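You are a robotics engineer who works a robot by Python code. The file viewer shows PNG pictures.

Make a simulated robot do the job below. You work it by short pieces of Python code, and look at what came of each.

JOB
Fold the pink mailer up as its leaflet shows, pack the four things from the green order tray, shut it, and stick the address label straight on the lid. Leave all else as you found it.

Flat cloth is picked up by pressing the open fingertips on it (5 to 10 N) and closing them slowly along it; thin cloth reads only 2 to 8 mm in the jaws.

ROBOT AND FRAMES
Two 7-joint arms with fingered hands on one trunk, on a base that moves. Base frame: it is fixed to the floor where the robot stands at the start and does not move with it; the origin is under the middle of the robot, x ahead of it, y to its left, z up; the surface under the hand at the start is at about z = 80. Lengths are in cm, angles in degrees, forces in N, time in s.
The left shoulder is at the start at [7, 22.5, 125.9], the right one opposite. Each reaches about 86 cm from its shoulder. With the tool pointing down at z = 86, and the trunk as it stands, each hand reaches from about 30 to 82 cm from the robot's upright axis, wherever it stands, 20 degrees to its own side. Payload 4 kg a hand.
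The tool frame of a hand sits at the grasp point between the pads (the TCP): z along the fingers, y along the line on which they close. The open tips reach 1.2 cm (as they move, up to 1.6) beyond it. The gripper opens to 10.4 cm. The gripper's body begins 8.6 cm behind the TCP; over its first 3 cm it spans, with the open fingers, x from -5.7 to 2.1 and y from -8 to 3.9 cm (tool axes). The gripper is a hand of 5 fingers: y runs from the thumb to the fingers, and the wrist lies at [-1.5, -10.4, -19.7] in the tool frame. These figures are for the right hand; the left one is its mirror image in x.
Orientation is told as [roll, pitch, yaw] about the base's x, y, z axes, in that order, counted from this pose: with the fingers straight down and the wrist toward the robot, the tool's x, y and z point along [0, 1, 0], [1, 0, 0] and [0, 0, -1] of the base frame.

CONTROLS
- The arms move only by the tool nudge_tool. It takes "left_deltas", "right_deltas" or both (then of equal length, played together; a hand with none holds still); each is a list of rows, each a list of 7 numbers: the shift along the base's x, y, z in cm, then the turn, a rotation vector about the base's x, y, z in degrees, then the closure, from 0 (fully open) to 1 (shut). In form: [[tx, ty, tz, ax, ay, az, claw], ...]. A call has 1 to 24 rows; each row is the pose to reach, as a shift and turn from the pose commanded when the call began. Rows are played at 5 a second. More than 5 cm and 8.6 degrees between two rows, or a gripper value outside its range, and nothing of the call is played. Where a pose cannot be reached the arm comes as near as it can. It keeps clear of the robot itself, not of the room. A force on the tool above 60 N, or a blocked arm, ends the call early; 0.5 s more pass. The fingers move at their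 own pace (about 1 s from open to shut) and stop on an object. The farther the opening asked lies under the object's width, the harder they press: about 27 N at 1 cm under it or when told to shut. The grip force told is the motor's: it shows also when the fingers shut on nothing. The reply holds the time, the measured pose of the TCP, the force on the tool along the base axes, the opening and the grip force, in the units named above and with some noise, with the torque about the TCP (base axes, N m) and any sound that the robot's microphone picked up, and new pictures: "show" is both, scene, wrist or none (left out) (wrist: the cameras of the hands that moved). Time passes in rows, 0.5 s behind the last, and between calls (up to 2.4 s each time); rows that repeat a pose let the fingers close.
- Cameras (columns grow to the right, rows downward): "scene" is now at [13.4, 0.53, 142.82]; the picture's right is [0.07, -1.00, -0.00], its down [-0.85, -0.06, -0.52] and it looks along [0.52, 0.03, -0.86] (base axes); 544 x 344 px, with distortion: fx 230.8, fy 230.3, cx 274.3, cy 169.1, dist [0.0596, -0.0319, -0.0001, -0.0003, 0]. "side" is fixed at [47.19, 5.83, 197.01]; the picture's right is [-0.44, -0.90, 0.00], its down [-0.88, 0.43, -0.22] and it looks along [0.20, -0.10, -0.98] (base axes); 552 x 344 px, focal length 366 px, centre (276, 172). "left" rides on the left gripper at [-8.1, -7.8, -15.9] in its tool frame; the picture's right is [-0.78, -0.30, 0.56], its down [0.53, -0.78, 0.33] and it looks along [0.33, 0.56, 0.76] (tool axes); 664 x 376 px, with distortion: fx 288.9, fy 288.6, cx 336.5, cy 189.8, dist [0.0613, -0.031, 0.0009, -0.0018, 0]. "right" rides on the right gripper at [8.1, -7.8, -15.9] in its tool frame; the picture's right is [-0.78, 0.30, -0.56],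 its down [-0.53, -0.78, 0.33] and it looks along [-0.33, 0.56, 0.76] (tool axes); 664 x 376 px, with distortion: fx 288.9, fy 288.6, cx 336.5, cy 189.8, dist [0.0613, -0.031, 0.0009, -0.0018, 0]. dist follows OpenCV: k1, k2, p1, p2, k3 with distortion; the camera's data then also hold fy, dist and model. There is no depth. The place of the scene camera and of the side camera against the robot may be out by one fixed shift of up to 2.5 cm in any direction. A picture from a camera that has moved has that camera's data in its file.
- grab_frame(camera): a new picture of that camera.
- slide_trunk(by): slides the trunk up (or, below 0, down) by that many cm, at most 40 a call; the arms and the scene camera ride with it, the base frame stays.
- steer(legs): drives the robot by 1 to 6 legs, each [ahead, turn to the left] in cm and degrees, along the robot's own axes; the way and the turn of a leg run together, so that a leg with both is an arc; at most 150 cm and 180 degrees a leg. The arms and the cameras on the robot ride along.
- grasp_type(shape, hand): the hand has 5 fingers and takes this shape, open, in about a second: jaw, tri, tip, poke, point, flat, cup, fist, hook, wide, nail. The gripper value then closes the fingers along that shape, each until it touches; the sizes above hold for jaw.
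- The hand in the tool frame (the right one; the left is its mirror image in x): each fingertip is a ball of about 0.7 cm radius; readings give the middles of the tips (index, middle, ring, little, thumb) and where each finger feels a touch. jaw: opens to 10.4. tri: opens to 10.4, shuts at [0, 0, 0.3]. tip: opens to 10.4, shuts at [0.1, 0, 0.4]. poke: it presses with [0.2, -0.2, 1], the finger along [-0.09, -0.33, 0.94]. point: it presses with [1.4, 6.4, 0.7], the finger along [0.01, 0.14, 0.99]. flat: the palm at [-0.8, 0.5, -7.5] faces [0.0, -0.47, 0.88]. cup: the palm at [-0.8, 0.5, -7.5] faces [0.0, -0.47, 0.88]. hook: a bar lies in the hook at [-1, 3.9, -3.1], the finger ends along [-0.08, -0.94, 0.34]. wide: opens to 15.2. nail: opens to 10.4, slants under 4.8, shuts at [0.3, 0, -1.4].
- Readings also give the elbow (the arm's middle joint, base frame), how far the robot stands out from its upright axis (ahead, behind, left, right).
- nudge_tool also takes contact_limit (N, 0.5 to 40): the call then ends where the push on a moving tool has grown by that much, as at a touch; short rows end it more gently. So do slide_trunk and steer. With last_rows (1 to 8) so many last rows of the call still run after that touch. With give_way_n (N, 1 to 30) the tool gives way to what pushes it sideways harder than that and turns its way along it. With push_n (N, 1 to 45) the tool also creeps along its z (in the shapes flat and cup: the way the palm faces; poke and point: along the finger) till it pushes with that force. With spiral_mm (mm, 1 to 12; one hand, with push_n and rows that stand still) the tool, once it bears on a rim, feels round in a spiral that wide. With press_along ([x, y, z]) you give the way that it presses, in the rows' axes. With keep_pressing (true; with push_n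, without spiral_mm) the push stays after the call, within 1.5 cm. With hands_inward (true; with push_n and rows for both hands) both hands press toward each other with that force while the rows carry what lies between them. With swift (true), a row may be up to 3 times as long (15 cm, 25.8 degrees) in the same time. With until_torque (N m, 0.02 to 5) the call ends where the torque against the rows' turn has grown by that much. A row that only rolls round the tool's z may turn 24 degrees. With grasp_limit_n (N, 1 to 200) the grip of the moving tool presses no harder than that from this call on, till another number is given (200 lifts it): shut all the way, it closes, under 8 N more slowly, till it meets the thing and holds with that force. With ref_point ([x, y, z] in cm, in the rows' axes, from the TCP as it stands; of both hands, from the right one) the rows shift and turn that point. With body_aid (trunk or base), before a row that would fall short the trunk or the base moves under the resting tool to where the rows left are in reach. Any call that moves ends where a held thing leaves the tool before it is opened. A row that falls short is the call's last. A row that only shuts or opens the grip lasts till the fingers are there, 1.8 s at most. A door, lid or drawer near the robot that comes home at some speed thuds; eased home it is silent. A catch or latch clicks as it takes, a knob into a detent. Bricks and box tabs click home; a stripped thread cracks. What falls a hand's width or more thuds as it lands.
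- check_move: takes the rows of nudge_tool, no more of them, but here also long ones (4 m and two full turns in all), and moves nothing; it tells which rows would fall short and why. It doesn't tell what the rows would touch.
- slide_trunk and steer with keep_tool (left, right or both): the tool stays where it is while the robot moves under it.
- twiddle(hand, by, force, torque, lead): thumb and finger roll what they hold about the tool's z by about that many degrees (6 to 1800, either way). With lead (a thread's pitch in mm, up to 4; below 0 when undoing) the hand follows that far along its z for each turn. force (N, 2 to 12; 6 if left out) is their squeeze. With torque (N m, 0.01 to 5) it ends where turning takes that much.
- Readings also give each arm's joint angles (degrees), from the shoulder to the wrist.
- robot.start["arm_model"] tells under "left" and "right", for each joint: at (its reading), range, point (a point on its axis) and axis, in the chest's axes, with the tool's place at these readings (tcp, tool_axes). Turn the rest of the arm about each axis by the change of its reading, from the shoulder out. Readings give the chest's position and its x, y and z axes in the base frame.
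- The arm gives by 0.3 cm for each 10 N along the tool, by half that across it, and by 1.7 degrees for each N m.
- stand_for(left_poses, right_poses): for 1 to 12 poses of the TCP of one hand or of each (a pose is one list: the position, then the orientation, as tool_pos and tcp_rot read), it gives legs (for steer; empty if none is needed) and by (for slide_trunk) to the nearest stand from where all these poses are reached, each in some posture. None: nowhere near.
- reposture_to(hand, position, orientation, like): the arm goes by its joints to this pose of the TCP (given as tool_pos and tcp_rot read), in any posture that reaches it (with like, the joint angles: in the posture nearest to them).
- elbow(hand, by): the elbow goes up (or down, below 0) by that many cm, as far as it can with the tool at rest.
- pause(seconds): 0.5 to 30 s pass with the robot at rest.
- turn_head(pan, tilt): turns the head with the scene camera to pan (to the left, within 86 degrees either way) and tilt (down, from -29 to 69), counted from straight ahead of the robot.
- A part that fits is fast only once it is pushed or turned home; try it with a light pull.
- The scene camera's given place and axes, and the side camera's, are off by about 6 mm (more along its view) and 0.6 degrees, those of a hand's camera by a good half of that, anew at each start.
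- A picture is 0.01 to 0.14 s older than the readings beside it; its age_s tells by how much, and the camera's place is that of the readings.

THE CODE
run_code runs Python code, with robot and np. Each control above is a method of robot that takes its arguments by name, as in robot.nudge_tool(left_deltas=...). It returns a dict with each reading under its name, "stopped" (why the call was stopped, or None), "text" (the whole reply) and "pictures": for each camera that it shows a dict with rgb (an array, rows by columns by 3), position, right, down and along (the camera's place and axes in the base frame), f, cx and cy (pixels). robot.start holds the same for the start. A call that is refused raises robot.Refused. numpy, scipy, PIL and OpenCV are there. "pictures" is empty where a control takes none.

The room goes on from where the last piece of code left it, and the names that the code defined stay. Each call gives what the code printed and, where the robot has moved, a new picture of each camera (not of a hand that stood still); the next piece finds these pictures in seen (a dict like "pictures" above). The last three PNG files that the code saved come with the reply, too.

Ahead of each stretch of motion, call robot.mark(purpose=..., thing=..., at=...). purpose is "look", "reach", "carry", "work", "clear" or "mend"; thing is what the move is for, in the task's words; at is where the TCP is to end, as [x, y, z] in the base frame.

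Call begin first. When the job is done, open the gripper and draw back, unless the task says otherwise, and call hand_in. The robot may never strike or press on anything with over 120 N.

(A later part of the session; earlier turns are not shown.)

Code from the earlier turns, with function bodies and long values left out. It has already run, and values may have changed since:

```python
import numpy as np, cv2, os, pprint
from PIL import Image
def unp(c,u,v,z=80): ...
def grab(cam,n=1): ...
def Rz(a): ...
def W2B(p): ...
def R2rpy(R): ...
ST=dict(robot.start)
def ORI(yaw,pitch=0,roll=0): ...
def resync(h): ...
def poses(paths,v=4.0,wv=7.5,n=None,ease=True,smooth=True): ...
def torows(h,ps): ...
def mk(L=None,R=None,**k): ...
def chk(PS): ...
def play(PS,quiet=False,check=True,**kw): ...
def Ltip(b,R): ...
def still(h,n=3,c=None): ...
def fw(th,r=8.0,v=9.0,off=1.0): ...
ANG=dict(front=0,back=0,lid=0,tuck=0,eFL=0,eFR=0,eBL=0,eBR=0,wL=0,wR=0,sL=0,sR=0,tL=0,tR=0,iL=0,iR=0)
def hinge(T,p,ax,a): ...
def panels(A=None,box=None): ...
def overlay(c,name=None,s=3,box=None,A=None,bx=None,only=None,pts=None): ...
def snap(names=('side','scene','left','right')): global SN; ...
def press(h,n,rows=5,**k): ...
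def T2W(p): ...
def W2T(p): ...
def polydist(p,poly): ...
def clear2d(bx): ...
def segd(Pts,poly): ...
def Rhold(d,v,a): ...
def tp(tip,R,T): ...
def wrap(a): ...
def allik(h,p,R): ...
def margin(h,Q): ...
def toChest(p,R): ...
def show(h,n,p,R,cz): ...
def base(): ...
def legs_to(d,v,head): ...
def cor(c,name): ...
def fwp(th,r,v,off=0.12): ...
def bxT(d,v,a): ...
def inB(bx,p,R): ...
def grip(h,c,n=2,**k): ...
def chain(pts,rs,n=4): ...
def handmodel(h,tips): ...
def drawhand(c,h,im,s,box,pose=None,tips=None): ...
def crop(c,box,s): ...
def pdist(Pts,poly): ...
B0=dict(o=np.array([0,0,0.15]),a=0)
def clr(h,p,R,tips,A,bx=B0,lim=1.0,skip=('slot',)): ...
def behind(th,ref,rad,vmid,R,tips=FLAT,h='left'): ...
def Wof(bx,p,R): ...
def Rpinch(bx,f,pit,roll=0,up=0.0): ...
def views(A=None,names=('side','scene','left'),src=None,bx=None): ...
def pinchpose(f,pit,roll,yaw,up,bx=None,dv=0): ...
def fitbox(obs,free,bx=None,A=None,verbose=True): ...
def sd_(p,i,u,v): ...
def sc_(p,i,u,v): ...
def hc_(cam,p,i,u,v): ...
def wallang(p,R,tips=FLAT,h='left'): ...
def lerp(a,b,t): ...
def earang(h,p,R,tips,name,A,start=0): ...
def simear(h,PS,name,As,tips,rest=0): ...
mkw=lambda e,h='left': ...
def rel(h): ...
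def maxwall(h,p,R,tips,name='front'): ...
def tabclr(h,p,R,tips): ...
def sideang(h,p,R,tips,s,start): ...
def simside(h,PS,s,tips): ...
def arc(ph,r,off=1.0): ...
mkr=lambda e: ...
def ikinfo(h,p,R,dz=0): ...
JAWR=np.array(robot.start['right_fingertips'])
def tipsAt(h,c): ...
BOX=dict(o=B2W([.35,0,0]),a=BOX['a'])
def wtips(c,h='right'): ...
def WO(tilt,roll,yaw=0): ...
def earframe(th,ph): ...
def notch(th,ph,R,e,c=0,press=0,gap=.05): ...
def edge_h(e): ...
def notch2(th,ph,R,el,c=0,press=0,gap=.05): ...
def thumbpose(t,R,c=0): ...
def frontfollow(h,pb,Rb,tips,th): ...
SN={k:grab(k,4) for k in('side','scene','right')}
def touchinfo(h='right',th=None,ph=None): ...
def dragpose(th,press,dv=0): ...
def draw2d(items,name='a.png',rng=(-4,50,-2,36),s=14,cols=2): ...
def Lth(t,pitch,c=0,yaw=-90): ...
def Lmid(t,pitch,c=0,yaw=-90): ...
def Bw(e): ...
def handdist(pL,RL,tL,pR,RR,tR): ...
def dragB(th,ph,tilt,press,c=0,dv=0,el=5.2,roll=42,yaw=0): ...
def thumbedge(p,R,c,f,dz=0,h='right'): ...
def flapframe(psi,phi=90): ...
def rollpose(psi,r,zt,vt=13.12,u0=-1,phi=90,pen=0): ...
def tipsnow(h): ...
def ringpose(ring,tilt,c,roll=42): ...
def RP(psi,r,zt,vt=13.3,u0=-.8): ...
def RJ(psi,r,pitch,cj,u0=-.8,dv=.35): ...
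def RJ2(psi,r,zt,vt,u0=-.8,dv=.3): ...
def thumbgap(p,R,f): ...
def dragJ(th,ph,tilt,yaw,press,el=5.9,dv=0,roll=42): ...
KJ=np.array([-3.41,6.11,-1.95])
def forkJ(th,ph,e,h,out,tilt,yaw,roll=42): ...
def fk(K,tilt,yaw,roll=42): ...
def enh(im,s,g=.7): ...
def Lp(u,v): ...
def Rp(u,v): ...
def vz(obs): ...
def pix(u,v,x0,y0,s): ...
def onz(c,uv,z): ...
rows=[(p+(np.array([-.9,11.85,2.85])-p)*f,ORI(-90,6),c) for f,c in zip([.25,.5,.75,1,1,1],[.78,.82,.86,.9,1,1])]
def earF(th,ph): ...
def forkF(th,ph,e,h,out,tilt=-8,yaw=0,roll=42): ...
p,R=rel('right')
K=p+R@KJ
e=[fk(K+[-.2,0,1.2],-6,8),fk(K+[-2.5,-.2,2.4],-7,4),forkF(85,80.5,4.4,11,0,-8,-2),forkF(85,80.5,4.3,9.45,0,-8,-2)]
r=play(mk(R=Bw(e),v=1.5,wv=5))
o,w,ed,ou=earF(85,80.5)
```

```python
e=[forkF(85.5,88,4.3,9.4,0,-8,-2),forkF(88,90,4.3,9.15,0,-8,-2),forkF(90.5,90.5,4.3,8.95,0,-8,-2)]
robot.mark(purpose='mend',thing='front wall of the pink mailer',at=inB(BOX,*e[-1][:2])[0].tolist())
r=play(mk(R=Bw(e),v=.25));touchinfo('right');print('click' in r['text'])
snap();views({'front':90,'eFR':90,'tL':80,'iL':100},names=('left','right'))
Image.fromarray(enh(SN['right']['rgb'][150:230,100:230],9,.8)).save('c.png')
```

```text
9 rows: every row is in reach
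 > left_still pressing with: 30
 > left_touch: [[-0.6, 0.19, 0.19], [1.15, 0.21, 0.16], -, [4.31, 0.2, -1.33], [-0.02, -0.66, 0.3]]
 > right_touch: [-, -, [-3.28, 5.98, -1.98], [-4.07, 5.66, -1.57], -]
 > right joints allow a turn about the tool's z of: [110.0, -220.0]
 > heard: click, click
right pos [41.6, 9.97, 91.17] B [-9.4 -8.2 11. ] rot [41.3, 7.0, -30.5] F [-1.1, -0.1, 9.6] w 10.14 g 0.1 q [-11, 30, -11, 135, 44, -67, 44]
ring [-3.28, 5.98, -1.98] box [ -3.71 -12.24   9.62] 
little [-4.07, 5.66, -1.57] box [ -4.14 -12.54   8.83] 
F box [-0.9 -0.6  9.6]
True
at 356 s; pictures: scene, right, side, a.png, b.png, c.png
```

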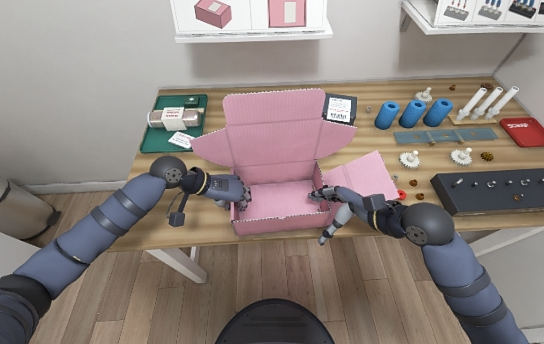

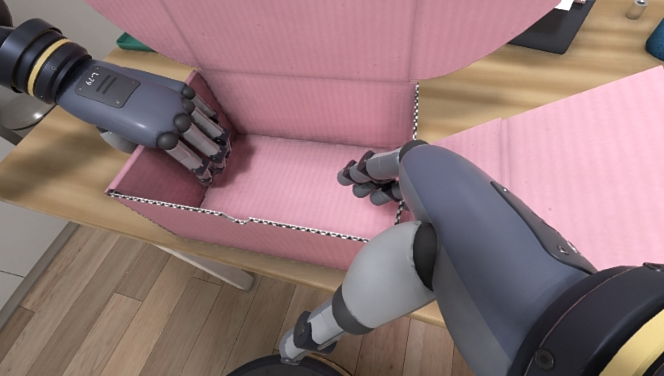

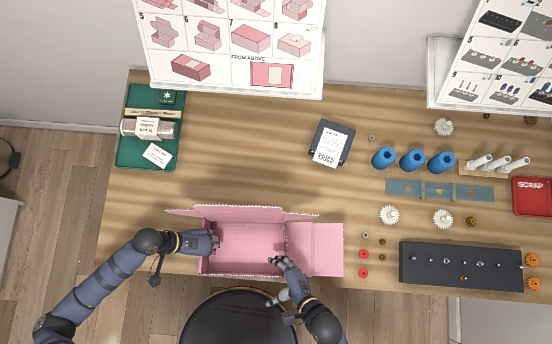

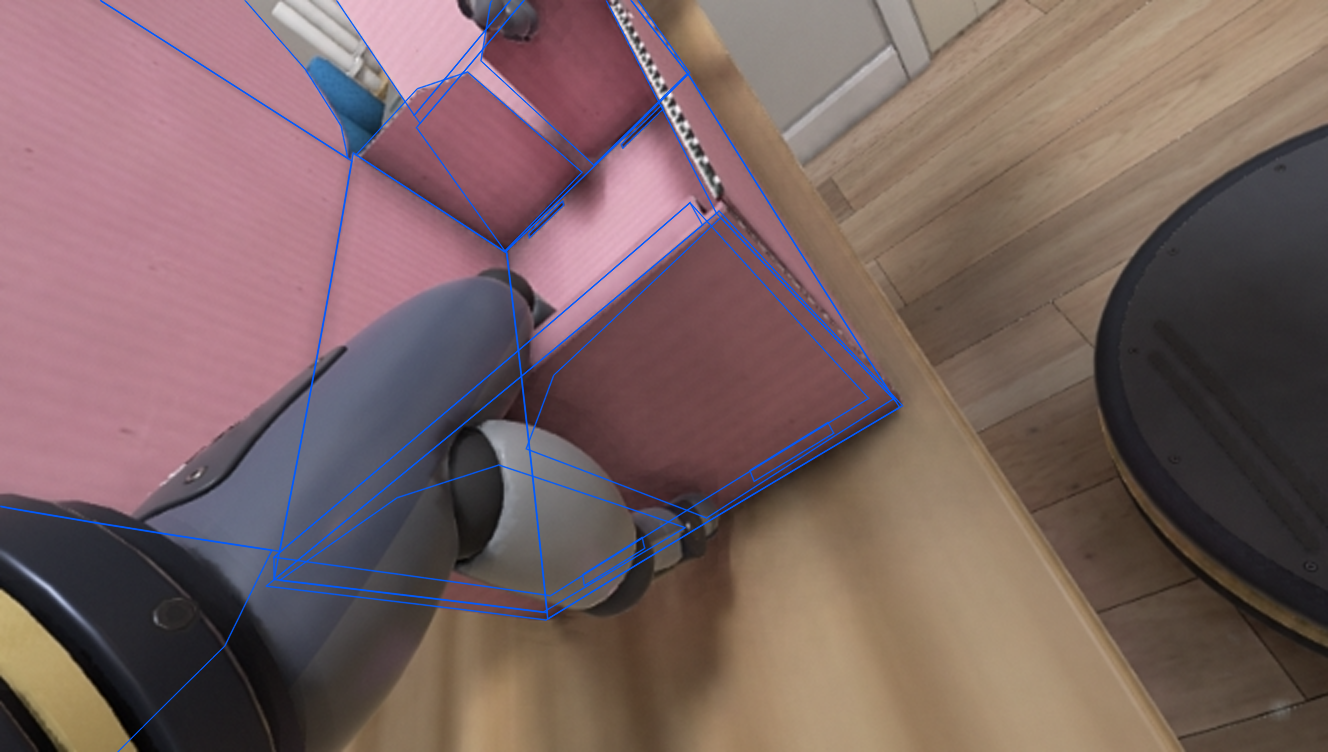

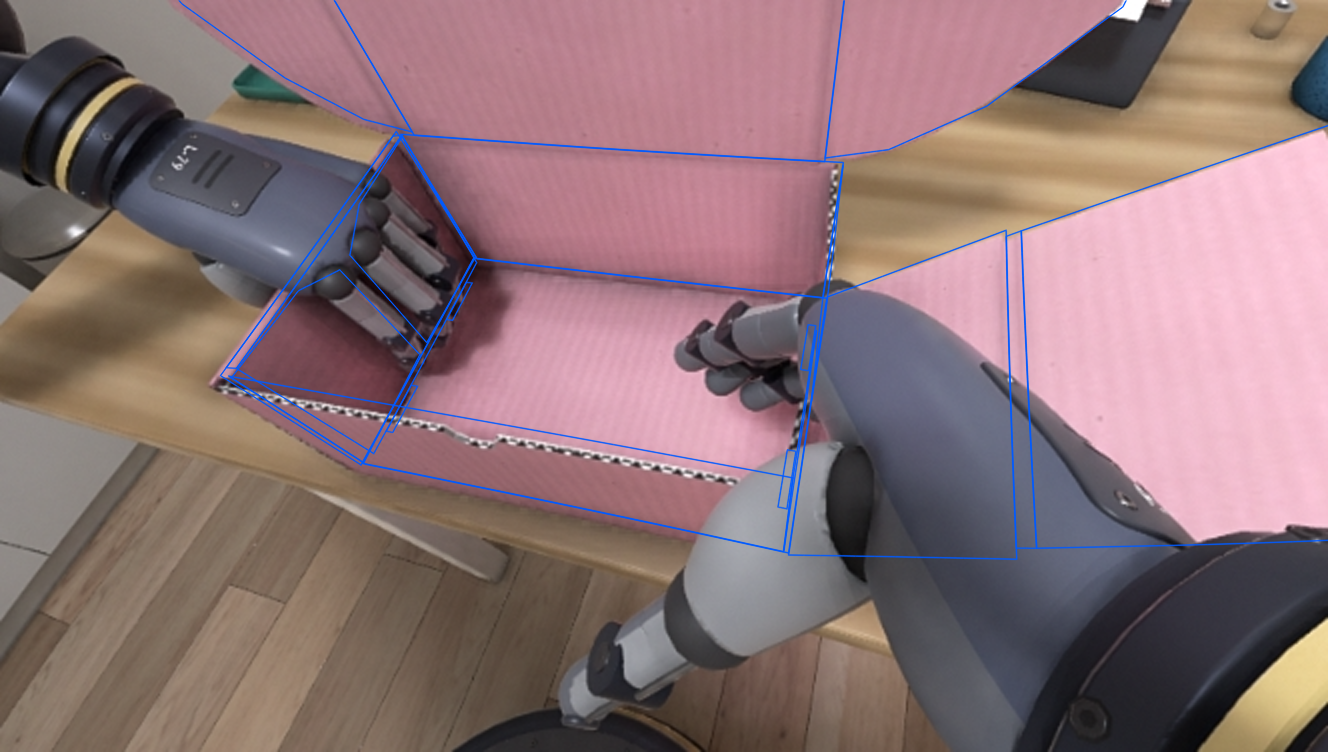

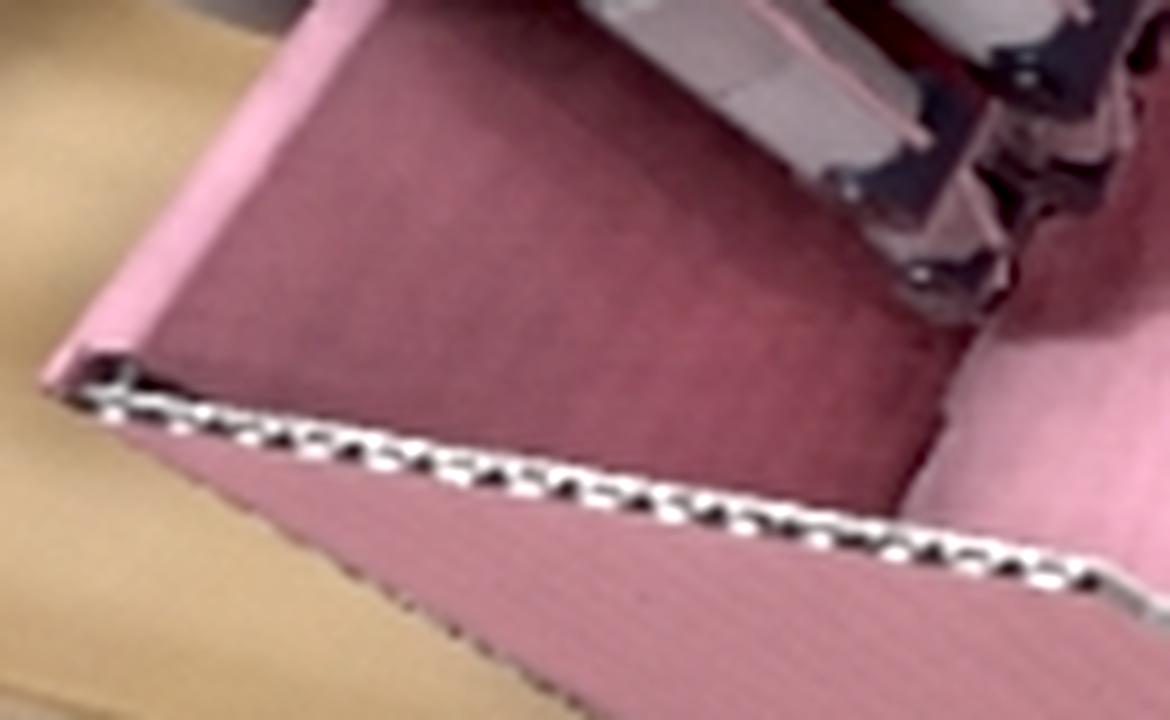

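```python
ANG.update(front=90,back=89.6,tL=88,iL=92,sL=90,eFR=89,eBR=88,eFL=90,eBL=90)
def flapR(phi,psi):
    Pn=panels({'sR':phi,'tR':psi/2,'iR':psi/2},B0)['iR'];a=(Pn[0]+Pn[3])/2;b=(Pn[1]+Pn[2])/2;d=(b-a)/np.linalg.norm(b-a)
    return a,d,np.array([0,-d[2],d[1]])
U0=-.9;DV=-.3
def tipR(phi,psi,r,off=.86):
    a,d,n=flapR(phi,psi);t=a+d*r+n*off+[0,DV,0];t[0]=U0+1.05;return t
def PJ(tip,pitch,c=0):
    R=ORI(90,pitch);return (np.array(tip)-R@tipsAt('right',c)[1],R,c)
def PJthumb(psi,r,vt=-13.4,pmax=63):
    tip=tipR(90,psi,r);ps=np.linspace(5,pmax,300);vs=np.array([(PJ(tip,q)[0]+ORI(90,q)@JAWR[4])[1] for q in ps])
    return PJ(tip,float(np.interp(vt,vs,ps))),float(np.interp(vt,vs,ps))
W=[]
for phi,r,pt in [(42,8.6,42),(50,8.2,48),(60,7.6,54),(70,7,58),(80,6.8,61),(89,6.8,63)]: W.append((PJ(tipR(phi,0,r),pt),{'sR':phi}))
for psi,r in [(15,6.8),(30,6.8),(45,6.9),(60,7),(75,7.3),(90,7.6),(103,7.9)]:
    q,pt=PJthumb(psi,r);W.append((q,{'sR':90,'tR':psi/2,'iR':psi/2}));print(psi,pt)
A0=PJ([U0+1.05,-30.9,11.9],40)
for q,A in [(A0,{})]+W:
    print(A,q[0].round(1),'thumb',(q[0]+q[1]@JAWR[4]).round(1),clr('right',q[0],q[1],JAWR,A,lim=1.5),ikinfo('right',*inB(BOX,q[0],q[1])))
c=cor(SN['side'],'side');print([W2B(unp(c,*x,81)).round(1) for x in[(363,254),(363,273),(365,235),(382,241),(382,257),(400,245),(400,280)]])
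Image.fromarray(enh(SN['scene']['rgb'][140:240,370:480],9,1)).save('a.png')
```

```text
15 63.0
30 63.0
45 63.0
60 55.51548891002299
75 47.55865817586184
90 41.69758165361561
103 39.10635377327769
{} [ -0.9 -35.7   8.4] thumb [ -0.9 -40.    4.4] {} ([54, 48, -74, 32, 154, -106, -122], 9)
{'sR': 42} [ -0.9 -32.1   8.9] thumb [ -0.9 -36.4   4.8] {'iR': (-0.3, 'middle')} ([45, 50, -58, 44, 147, -101, -115], 14)
{'sR': 50} [ -0.9 -29.6  10.1] thumb [ -0.9 -33.4   5.6] {'iR': (0.0, 'middle')} ([41, 48, -51, 47, 148, -101, -112], 13)
{'sR': 60} [ -0.9 -26.2  11.1] thumb [ -0.9 -29.5   6.3] {'iR': (0.2, 'middle')} ([36, 46, -43, 52, 148, -100, -109], 15)
{'sR': 70} [ -0.9 -22.9  11.8] thumb [ -0.9 -25.8   6.7] {'iR': (0.2, 'middle')} ([31, 43, -36, 57, 147, -97, -106], 17)
{'sR': 80} [ -0.9 -19.6  12.4] thumb [ -0.9 -22.3   7.1] {'iR': (0.2, 'middle')} ([27, 39, -31, 62, 144, -95, -103], 19)
{'sR': 89} [ -0.9 -16.7  12.7] thumb [ -0.9 -19.2   7.3] {'iR': (0.1, 'middle')} ([23, 33, -22, 65, 138, -95, -99], 20)
{'sR': 90, 'tR': 7.5, 'iR': 7.5} [ -0.9 -14.5  12.7] thumb [ -0.9 -17.    7.4] {'iR': (0.1, 'middle')} ([21, 30, -18, 68, 133, -93, -96], 21)
{'sR': 90, 'tR': 15.0, 'iR': 15.0} [ -0.9 -12.7  12.2] thumb [ -0.9 -15.2   6.9] {'iR': (0.0, 'middle')} ([20, 26, -15, 69, 129, -94, -95], 21)
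{'sR': 90, 'tR': 22.5, 'iR': 22.5} [ -0.9 -11.   11.3] thumb [ -0.9 -13.5   6. ] {'eFR': (0.4, 'thumb'), 'eBR': (1.0, 'thumb'), 'sR': (0.3, 'thumb'), 'iR': (-0.0, 'middle')} ([19, 22, -12, 69, 124, -94, -94], 20)
{'sR': 90, 'tR': 30.0, 'iR': 30.0} [ -0.9 -10.2  10.5] thumb [ -0.9 -13.4   5.5] {'eFR': (0.3, 'thumb'), 'eBR': (0.9, 'thumb'), 'sR': (0.2, 'thumb'), 'iR': (-0.1, 'middle')} ([17, 20, -8, 74, 113, -94, -89], 20)
{'sR': 90, 'tR': 37.5, 'iR': 37.5} [-0.9 -9.6  9.5] thumb [ -0.9 -13.4   5. ] {'eFR': (0.3, 'thumb'), 'eBR': (0.9, 'thumb'), 'sR': (0.2, 'thumb'), 'iR': (-0.1, 'middle')} ([17, 19, -8, 79, 105, -93, -86], 21)
{'sR': 90, 'tR': 45.0, 'iR': 45.0} [-0.9 -9.1  8. ] thumb [ -0.9 -13.4   3.9] {'eFR': (0.4, 'thumb'), 'eBR': (0.9, 'thumb'), 'sR': (0.2, 'thumb'), 'iR': (-0.2, 'middle')} ([17, 18, -8, 81, 98, -93, -84], 22)
{'sR': 90, 'tR': 51.5, 'iR': 51.5} [-0.9 -9.   6.4] thumb [ -0.9 -13.4   2.5] {'floor': (1.5, 'thumb'), 'eFR': (0.4, 'thumb'), 'eBR': (0.9, 'thumb'), 'sR': (0.2, 'thumb'), 'tR': (1.0, 'palm'), 'iR': (-0.3, 'index')} ([17, 17, -8, 80, 95, -92, -85], 22)
[array([ -0.9, -36.5,   0.8]), array([ -6.6, -36.5,   0.8]), array([  4.9, -37.2,   0.8]), array([  3.3, -42.5,   0.8]), array([ -1.6, -42.4,   0.8]), array([  2.3, -48. ,   0.8]), array([ -8.2, -47.7,   0.8])]
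at 356 s; pictures: a.png
```

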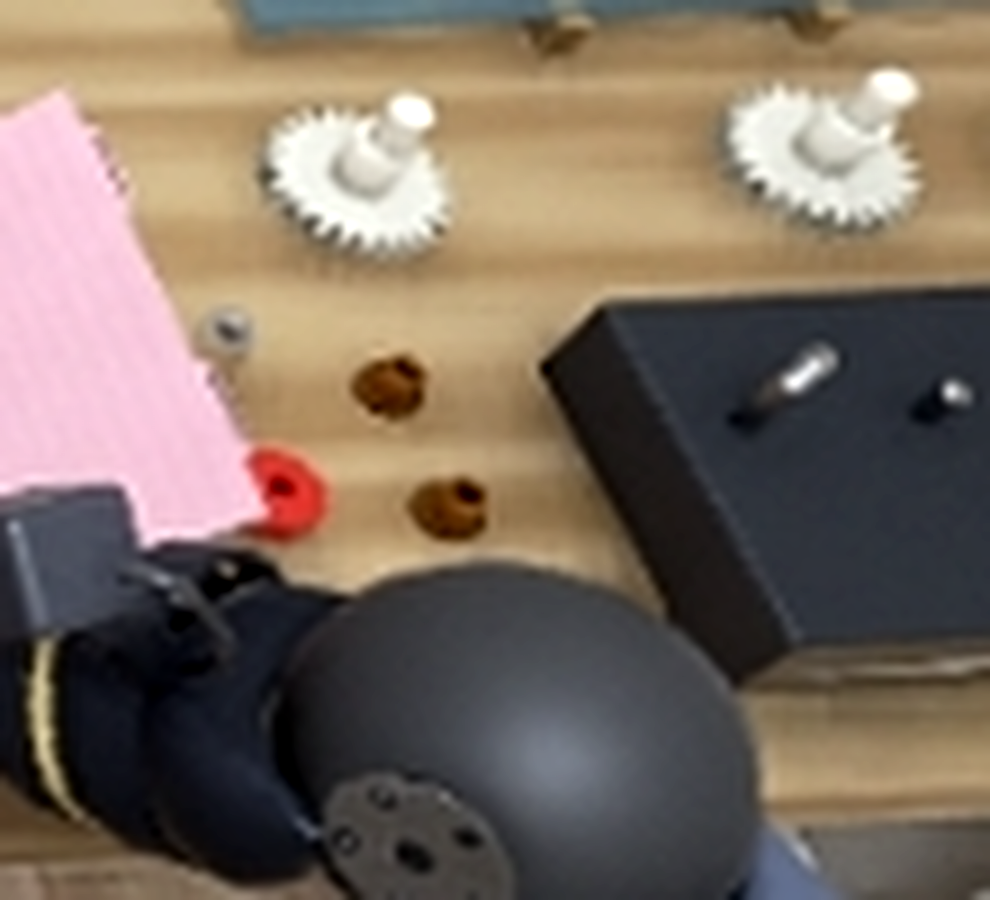

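```python
def PY(phi,r,yaw,pitch,u,off=.86):
    a,d,n=flapR(phi,0);R=ORI(yaw,pitch);T=JAWR[:3]@R.T;k=np.argmin(T@n);tip=a+d*r+n*off+[0,DV,0];p=tip-T[k];p[0]=u-T[1][0]
    return (p,R,0)
W1=[(PY(*x),{'sR':x[0]}) for x in [(41,8.3,55,44,-3.2),(50,8,62,49,-2.6),(60,7.5,71,54,-1.8),(70,7,80,58,-.9),(80,6.8,87,61,-.1),(89,6.8,90,63,.15)]]
q0=W1[0][0]
resync('right');p,R=rel('right');K=p+R@KJ
R44=ORI(55,44);hd=np.array([np.cos(np.radians(55)),np.sin(np.radians(55)),0])
E=[(p+[-.3,-.1,2.2],R,0),(p+[-3.5,-4,6.5],Rz(8)@WO(-2,30,0),0),(np.array([-14,-23,17.5]),ORI(28,22,12),0),(np.array([-11.8,-33,12.5]),ORI(48,38,2),0),(q0[0]-hd*4.2+[0,0,-.3],R44,0),(q0[0]-hd*1.5+[0,0,-.5],R44,0)]
for q,A in [(x,{}) for x in E]+W1:
    print(A,q[0].round(1),'mid',(q[0]+q[1]@JAWR[1]).round(1),'thumb',(q[0]+q[1]@JAWR[4]).round(1),clr('right',q[0],q[1],JAWR,A,lim=2),ikinfo('right',*inB(BOX,q[0],q[1])))
PS=mk(R=Bw(E+[w for w,_ in W1]),v=3.2);chk(PS)
for pw,Rw,_ in PS['right'][:16]:
    pb,Rb=W2B(pw),Rz(-BOX['a'])@Rw;print(pb.round(1),clr('right',pb,Rb,JAWR,{},lim=1.2))
```

```text
{} [-9.7 -8.3 13.2] mid [-4.  -9.1 11.5] thumb [-15.5  -7.9  13.8] {'eFR': (0.5, 'little')} ([-10, -2, 6, 138, 37, -94, 20], 6)
{} [-12.9 -12.2  17.5] mid [ -7.  -12.1  16.5] thumb [-18.7 -12.9  17.6] {} None
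{} [-14.  -23.   17.5] mid [ -8.4 -21.6  19.1] thumb [-19.  -25.1  15.2] {} ([-3, -6, 47, 141, 65, -111, -36], 3)
{} [-11.8 -33.   12.5] mid [ -7.7 -30.2  15.8] thumb [-14.9 -36.2   8.7] {'iR': (2.0, 'index')} ([-12, 20, 43, 105, 99, -93, -70], 21)
{} [ -9.1 -34.9   8. ] mid [ -5.6 -31.8  11.8] thumb [-11.4 -38.2   3.8] {} ([-7, 28, 32, 84, 108, -93, -88], 22)
{} [ -7.5 -32.7   7.8] mid [ -4.1 -29.6  11.6] thumb [ -9.9 -36.    3.6] {'iR': (0.7, 'index')} ([-5, 23, 33, 86, 103, -94, -86], 21)
{'sR': 41} [ -6.7 -31.5   8.3] mid [ -3.2 -28.4  12.1] thumb [ -9.  -34.8   4.1] {'iR': (-0.2, 'index')} ([-4, 22, 32, 88, 102, -93, -84], 22)
{'sR': 50} [ -5.5 -29.1   9.9] mid [ -2.6 -26.   14.1] thumb [ -7.3 -32.4   5.3] {'iR': (0.2, 'index')} ([0, 24, 26, 84, 108, -95, -85], 20)
{'sR': 60} [ -4.  -26.1  11.1] mid [ -1.8 -22.9  15.7] thumb [ -5.1 -29.2   6.2] {'iR': (0.2, 'index')} ([4, 30, 12, 78, 119, -93, -90], 21)
{'sR': 70} [ -2.5 -22.8  11.9] mid [ -0.9 -19.6  16.7] thumb [ -3.1 -25.7   6.8] {'iR': (0.2, 'index')} ([12, 34, -4, 72, 129, -94, -94], 21)
{'sR': 80} [ -1.3 -19.6  12.4] mid [ -0.1 -16.4  17.4] thumb [ -1.5 -22.2   7.1] {'iR': (0.1, 'index')} ([21, 37, -20, 66, 138, -94, -99], 21)
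{'sR': 89} [ -0.9 -16.7  12.7] mid [  0.2 -13.7  17.8] thumb [ -0.9 -19.2   7.3] {'iR': (0.1, 'middle')} ([23, 33, -22, 65, 138, -95, -99], 20)
22 rows: right hand would fall short: row 4, 5, 6, 7 (row 4: joint 4 at its end (1 is at the shoulder); short by 2.4 cm and 7.0 degrees; another posture of the arm reaches the last pose; with body_aid the robot looks for a place from which the rows are in reach)
[-9.6 -8.3 12.8] {'eFR': (0.2, 'little')}
[-10.7  -9.3  15.5] {}
[-12.3 -11.2  17.2] {}
[-13.3 -13.2  17.5] {}
[-13.9 -15.5  17.5] {}
[-14.2 -18.1  17.5] {}
[-14.2 -20.8  17.5] {}
[-14.  -23.4  17.5] {}
[-13.6 -26.2  16.8] {}
[-13.1 -29.   15.5] {}
[-12.5 -31.4  13.9] {}
[-11.5 -33.5  11.8] {}
[-10.1 -34.7   9.3] {}
[ -8.3 -34.    7.8] {}
[ -6.7 -31.5   8.3] {'iR': (-0.6, 'index')}
[ -5.7 -29.5   9.6] {'iR': (-0.1, 'ring')}
at 356 s; pictures: scene, side
```

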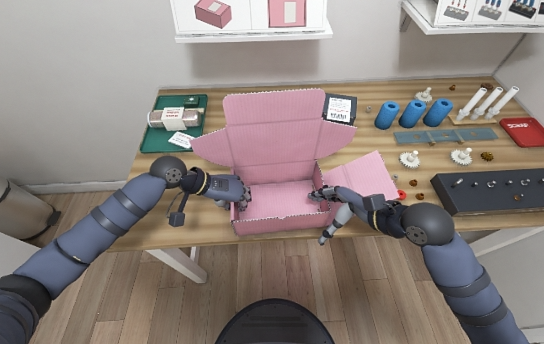

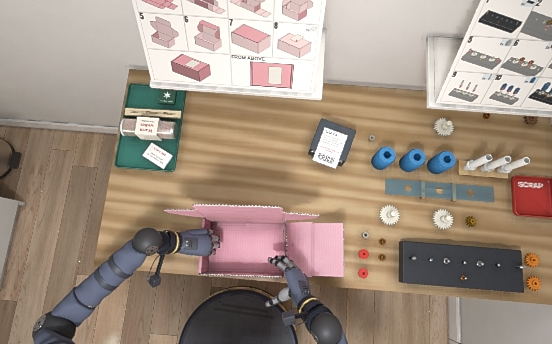

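```python
E=[(p+[0,-.1,2.2],R,0),(np.array([-8.6,-12.5,16]),Rz(18)@WO(0,36,0),0),(np.array([-8.4,-22.5,17]),ORI(42,26,18),0),(np.array([-10,-32.8,13.8]),ORI(53,40,3),0),(q0[0]-hd*4.2+[0,0,-.1],R44,0),(q0[0]-hd*1.5+[0,0,-.5],R44,0)]
PS=mk(R=Bw(E),v=3.4);ok=chk(PS)
worst=[]
for pw,Rw,_ in PS['right']:
    pb,Rb=W2B(pw),Rz(-BOX['a'])@Rw;worst.append(clr('right',pb,Rb,JAWR,{},lim=1.2))
print(worst)
if ok:
    robot.mark(purpose='work',thing='left wall of the pink mailer (hold)',at=list(ST['left_tool_pos']))
    r=press('left',20,rows=2,grasp_limit_n=200)
    robot.mark(purpose='reach',thing='right side wall of the pink mailer',at=inB(BOX,*E[-1][:2])[0].tolist())
    r=play(PS,check=False)
    snap();views(names=('side','right','left'))
```

```text
16 rows: every row is in reach
[{'eFR': (0.3, 'little')}, {}, {}, {}, {}, {}, {}, {}, {}, {}, {}, {}, {}, {}, {}, {'iR': (0.7, 'index')}]
 > left_mean force: [0.89, 2.65, 23.47]
 > left_still pressing with: 20
 > left_touch: [[-0.66, 0.33, 0.18], [1.12, 0.29, 0.21], -, [4.31, 0.4, -1.34], [-0.12, -0.73, 0.31]]
 > right_mean force: [-1.22, 0.58, 10.47]
 > right_touch: [-, -, [-3.36, 5.97, -1.99], [-3.94, 5.7, -1.62], -]
 > left joints allow a turn about the tool's z of: [160.0, -130.0]
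left pos [58.66, 23.69, 82.28] B [-0.8 11.9  2.1] rot [1.6, -5.0, -118.7] F [1.5, 1.2, 21.2] w 0.79 g 27.2 q [21, 38, -40, 104, 73, -65, -50]
 > left_still pressing with: 20
 > left_touch: [[-0.84, 0.35, 0.19], [1.04, 0.3, 0.23], -, [4.26, 0.43, -1.25], [-0.09, -0.56, 0.19]]
 > right joints allow a turn about the tool's z of: [220.0, -110.0]
right pos [31.81, -12.42, 87.22] B [ -7.5 -32.6   7.1] rot [1.1, -42.7, 25.9] F [-0.7, -0.7, 0.1] w 10.14 g 0.0 q [-10, 33, 22, 86, 114, -82, -89]
at 362 s; pictures: scene, right, left, side, a.png, b.png, c.png
```

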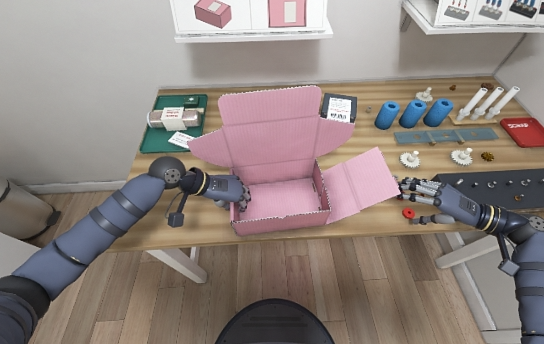

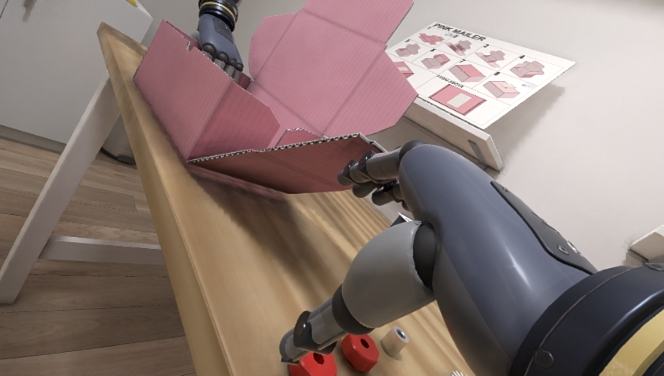

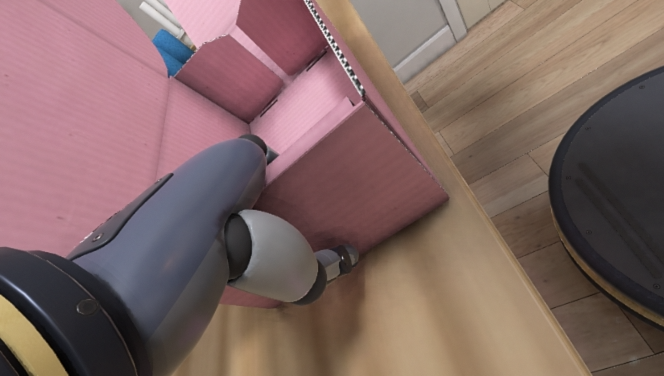

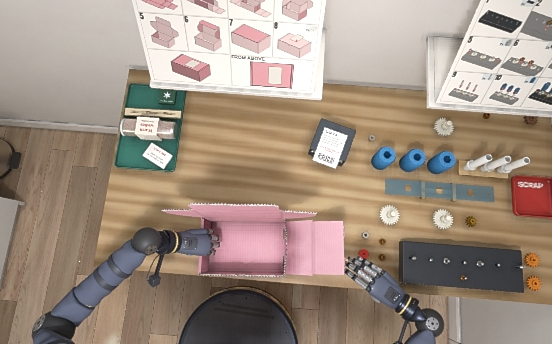

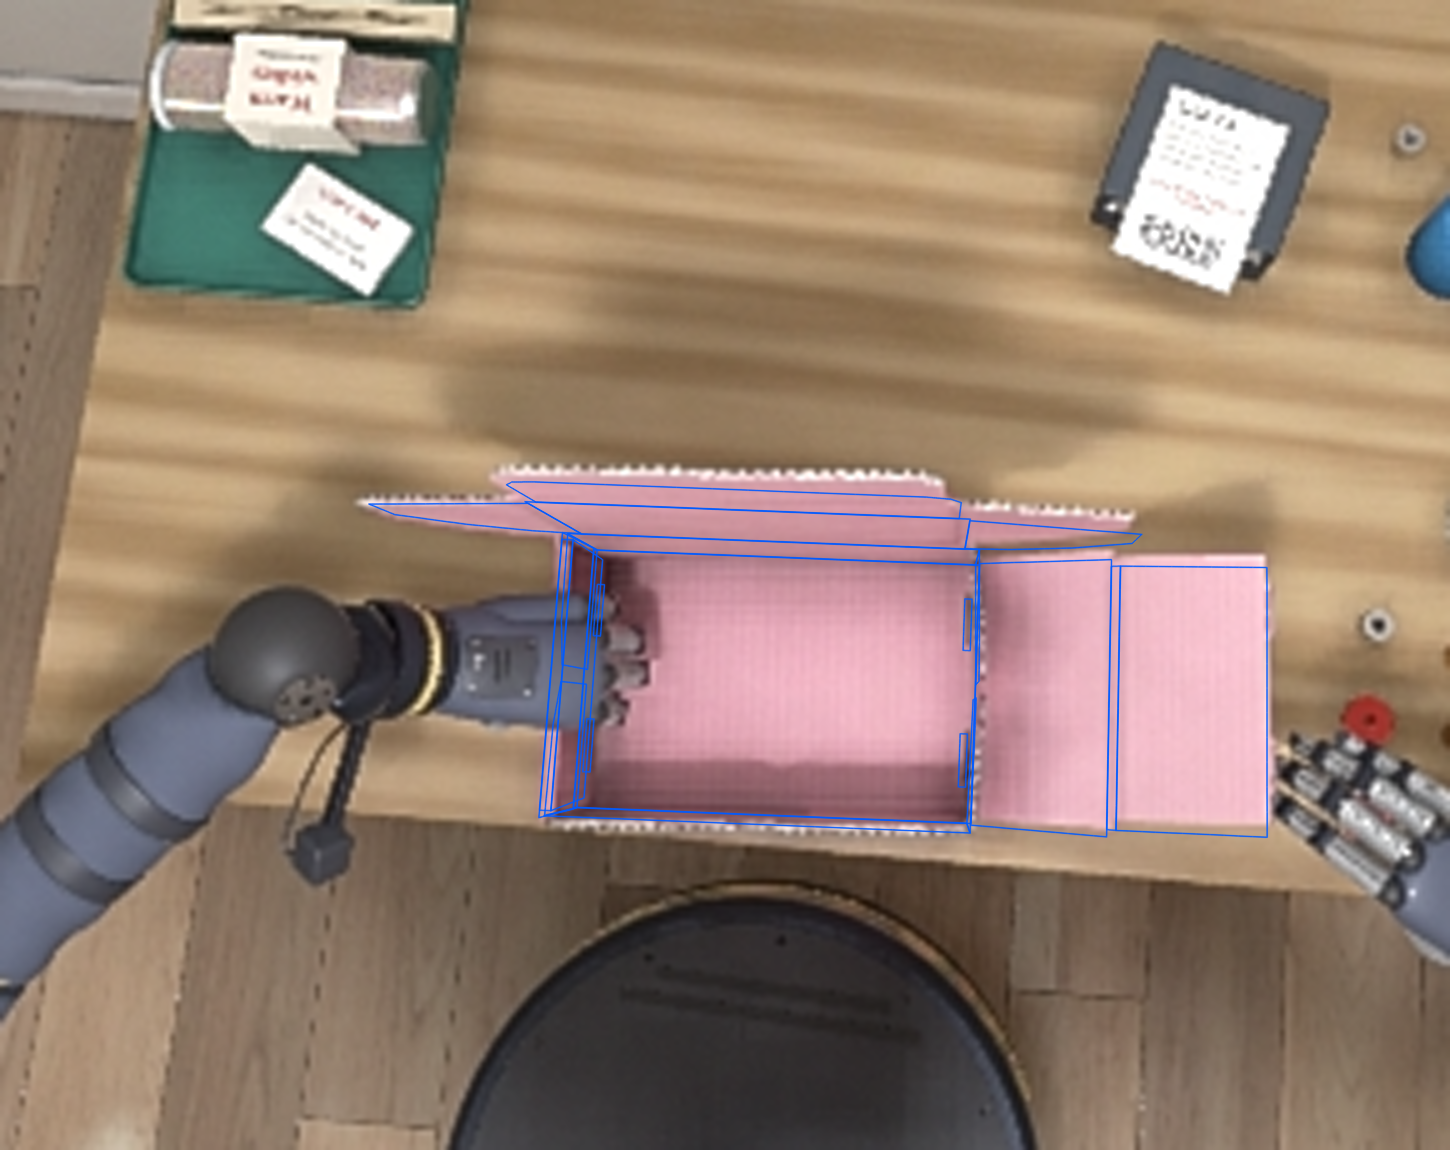

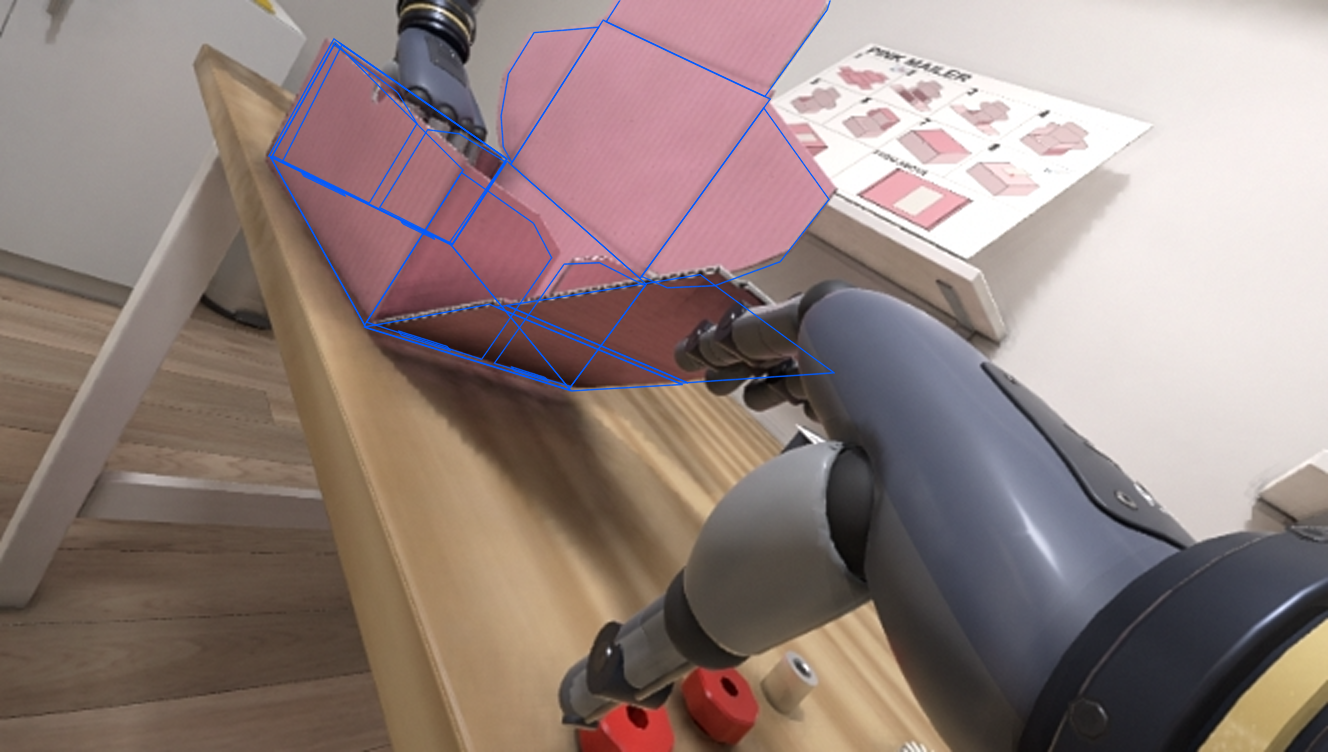

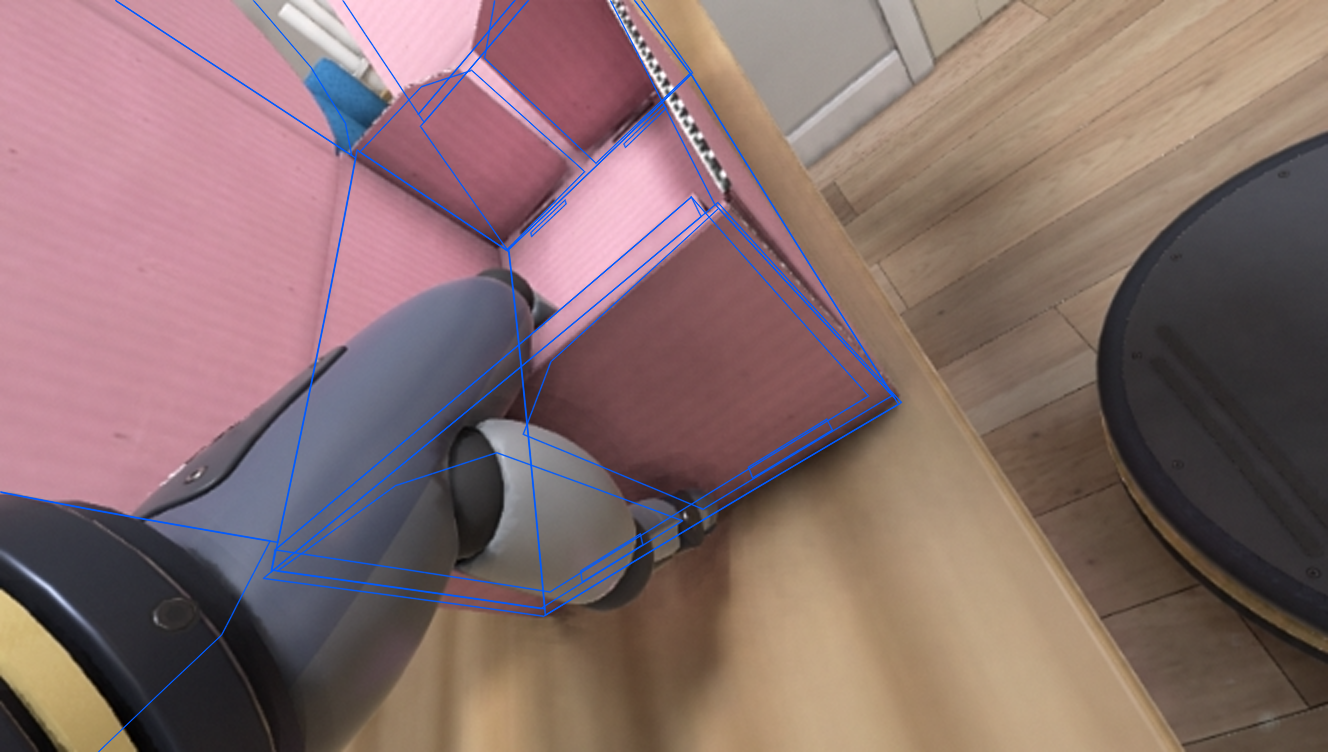

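```python
obs=[sd_('iR',1,1267,823),sd_('iR',2,1266,555),sd_('front',2,549,824),sd_('front',3,972,830),sd_('wR',4,1134,516),sd_('wL',4,358,503),hc_('right','iR',1,720,270),hc_('right','floor',0,373,325),
 hc_('left','sL',1,724,204),hc_('left','sL',0,895,397),hc_('left','back',3,349,152)]
b,a=fitbox(obs,['x','y','a','front','back','sR'])
BOX.update(b);ANG.update(a);print(rel('left')[0],rel('right')[0],np.round(R2rpy(rel('left')[1]),1))
W1=[PY(*x) for x in [(44,8.2,55,44,-3.2),(52,7.9,63,50,-2.5),(61,7.5,72,54,-1.7),(70,7,80,58,-.9),(80,6.8,87,61,-.1),(88,6.8,90,63,.15)]]
robot.mark(purpose='work',thing='right side wall of the pink mailer',at=inB(BOX,*W1[-1][:2])[0].tolist())
r=play(mk(R=Bw(W1),v=1.9));touchinfo('right')
snap();views({'sR':88},names=('side','right','left'))
```

```text
T [  9.82 -46.13   0.15] yaw-TA 3.4 {} {'front': np.float64(88.2), 'back': np.float64(88.8), 'sR': np.float64(40.8)} res [0.1 0.3 0.2 0.1 0.2 0.4 0.3 0.3 0.2 0.2 0.3]
[-0.89 11.8   2.17] [ -8.27 -32.45   7.07] [  1.6  -5.9 -91.4]
11 rows: every row is in reach
 > left_still pressing with: 20
 > left_touch: [[-0.8, 0.43, 0.17], [1.05, 0.36, 0.21], -, [4.31, 0.32, -1.18], [-0.1, -0.58, 0.2]]
 > right_touch: [-, [-0.71, 6.21, 1.1], -, -, -]
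 > right joints allow a turn about the tool's z of: [260.0, -70.0]
right pos [45.61, -1.89, 92.44] B [ -0.8 -16.8  12.3] rot [1.6, -61.8, 61.9] F [0.5, 0.0, 0.3] w 10.07 g 0.1 q [22, 22, -2, 62, 119, -106, -91]
middle [-0.71, 6.21, 1.1] box [ -0.01 -12.89  17.23] 
F box [0.4 0.2 0.3]
at 364 s; pictures: scene, right, side, a.png, b.png, c.png
```

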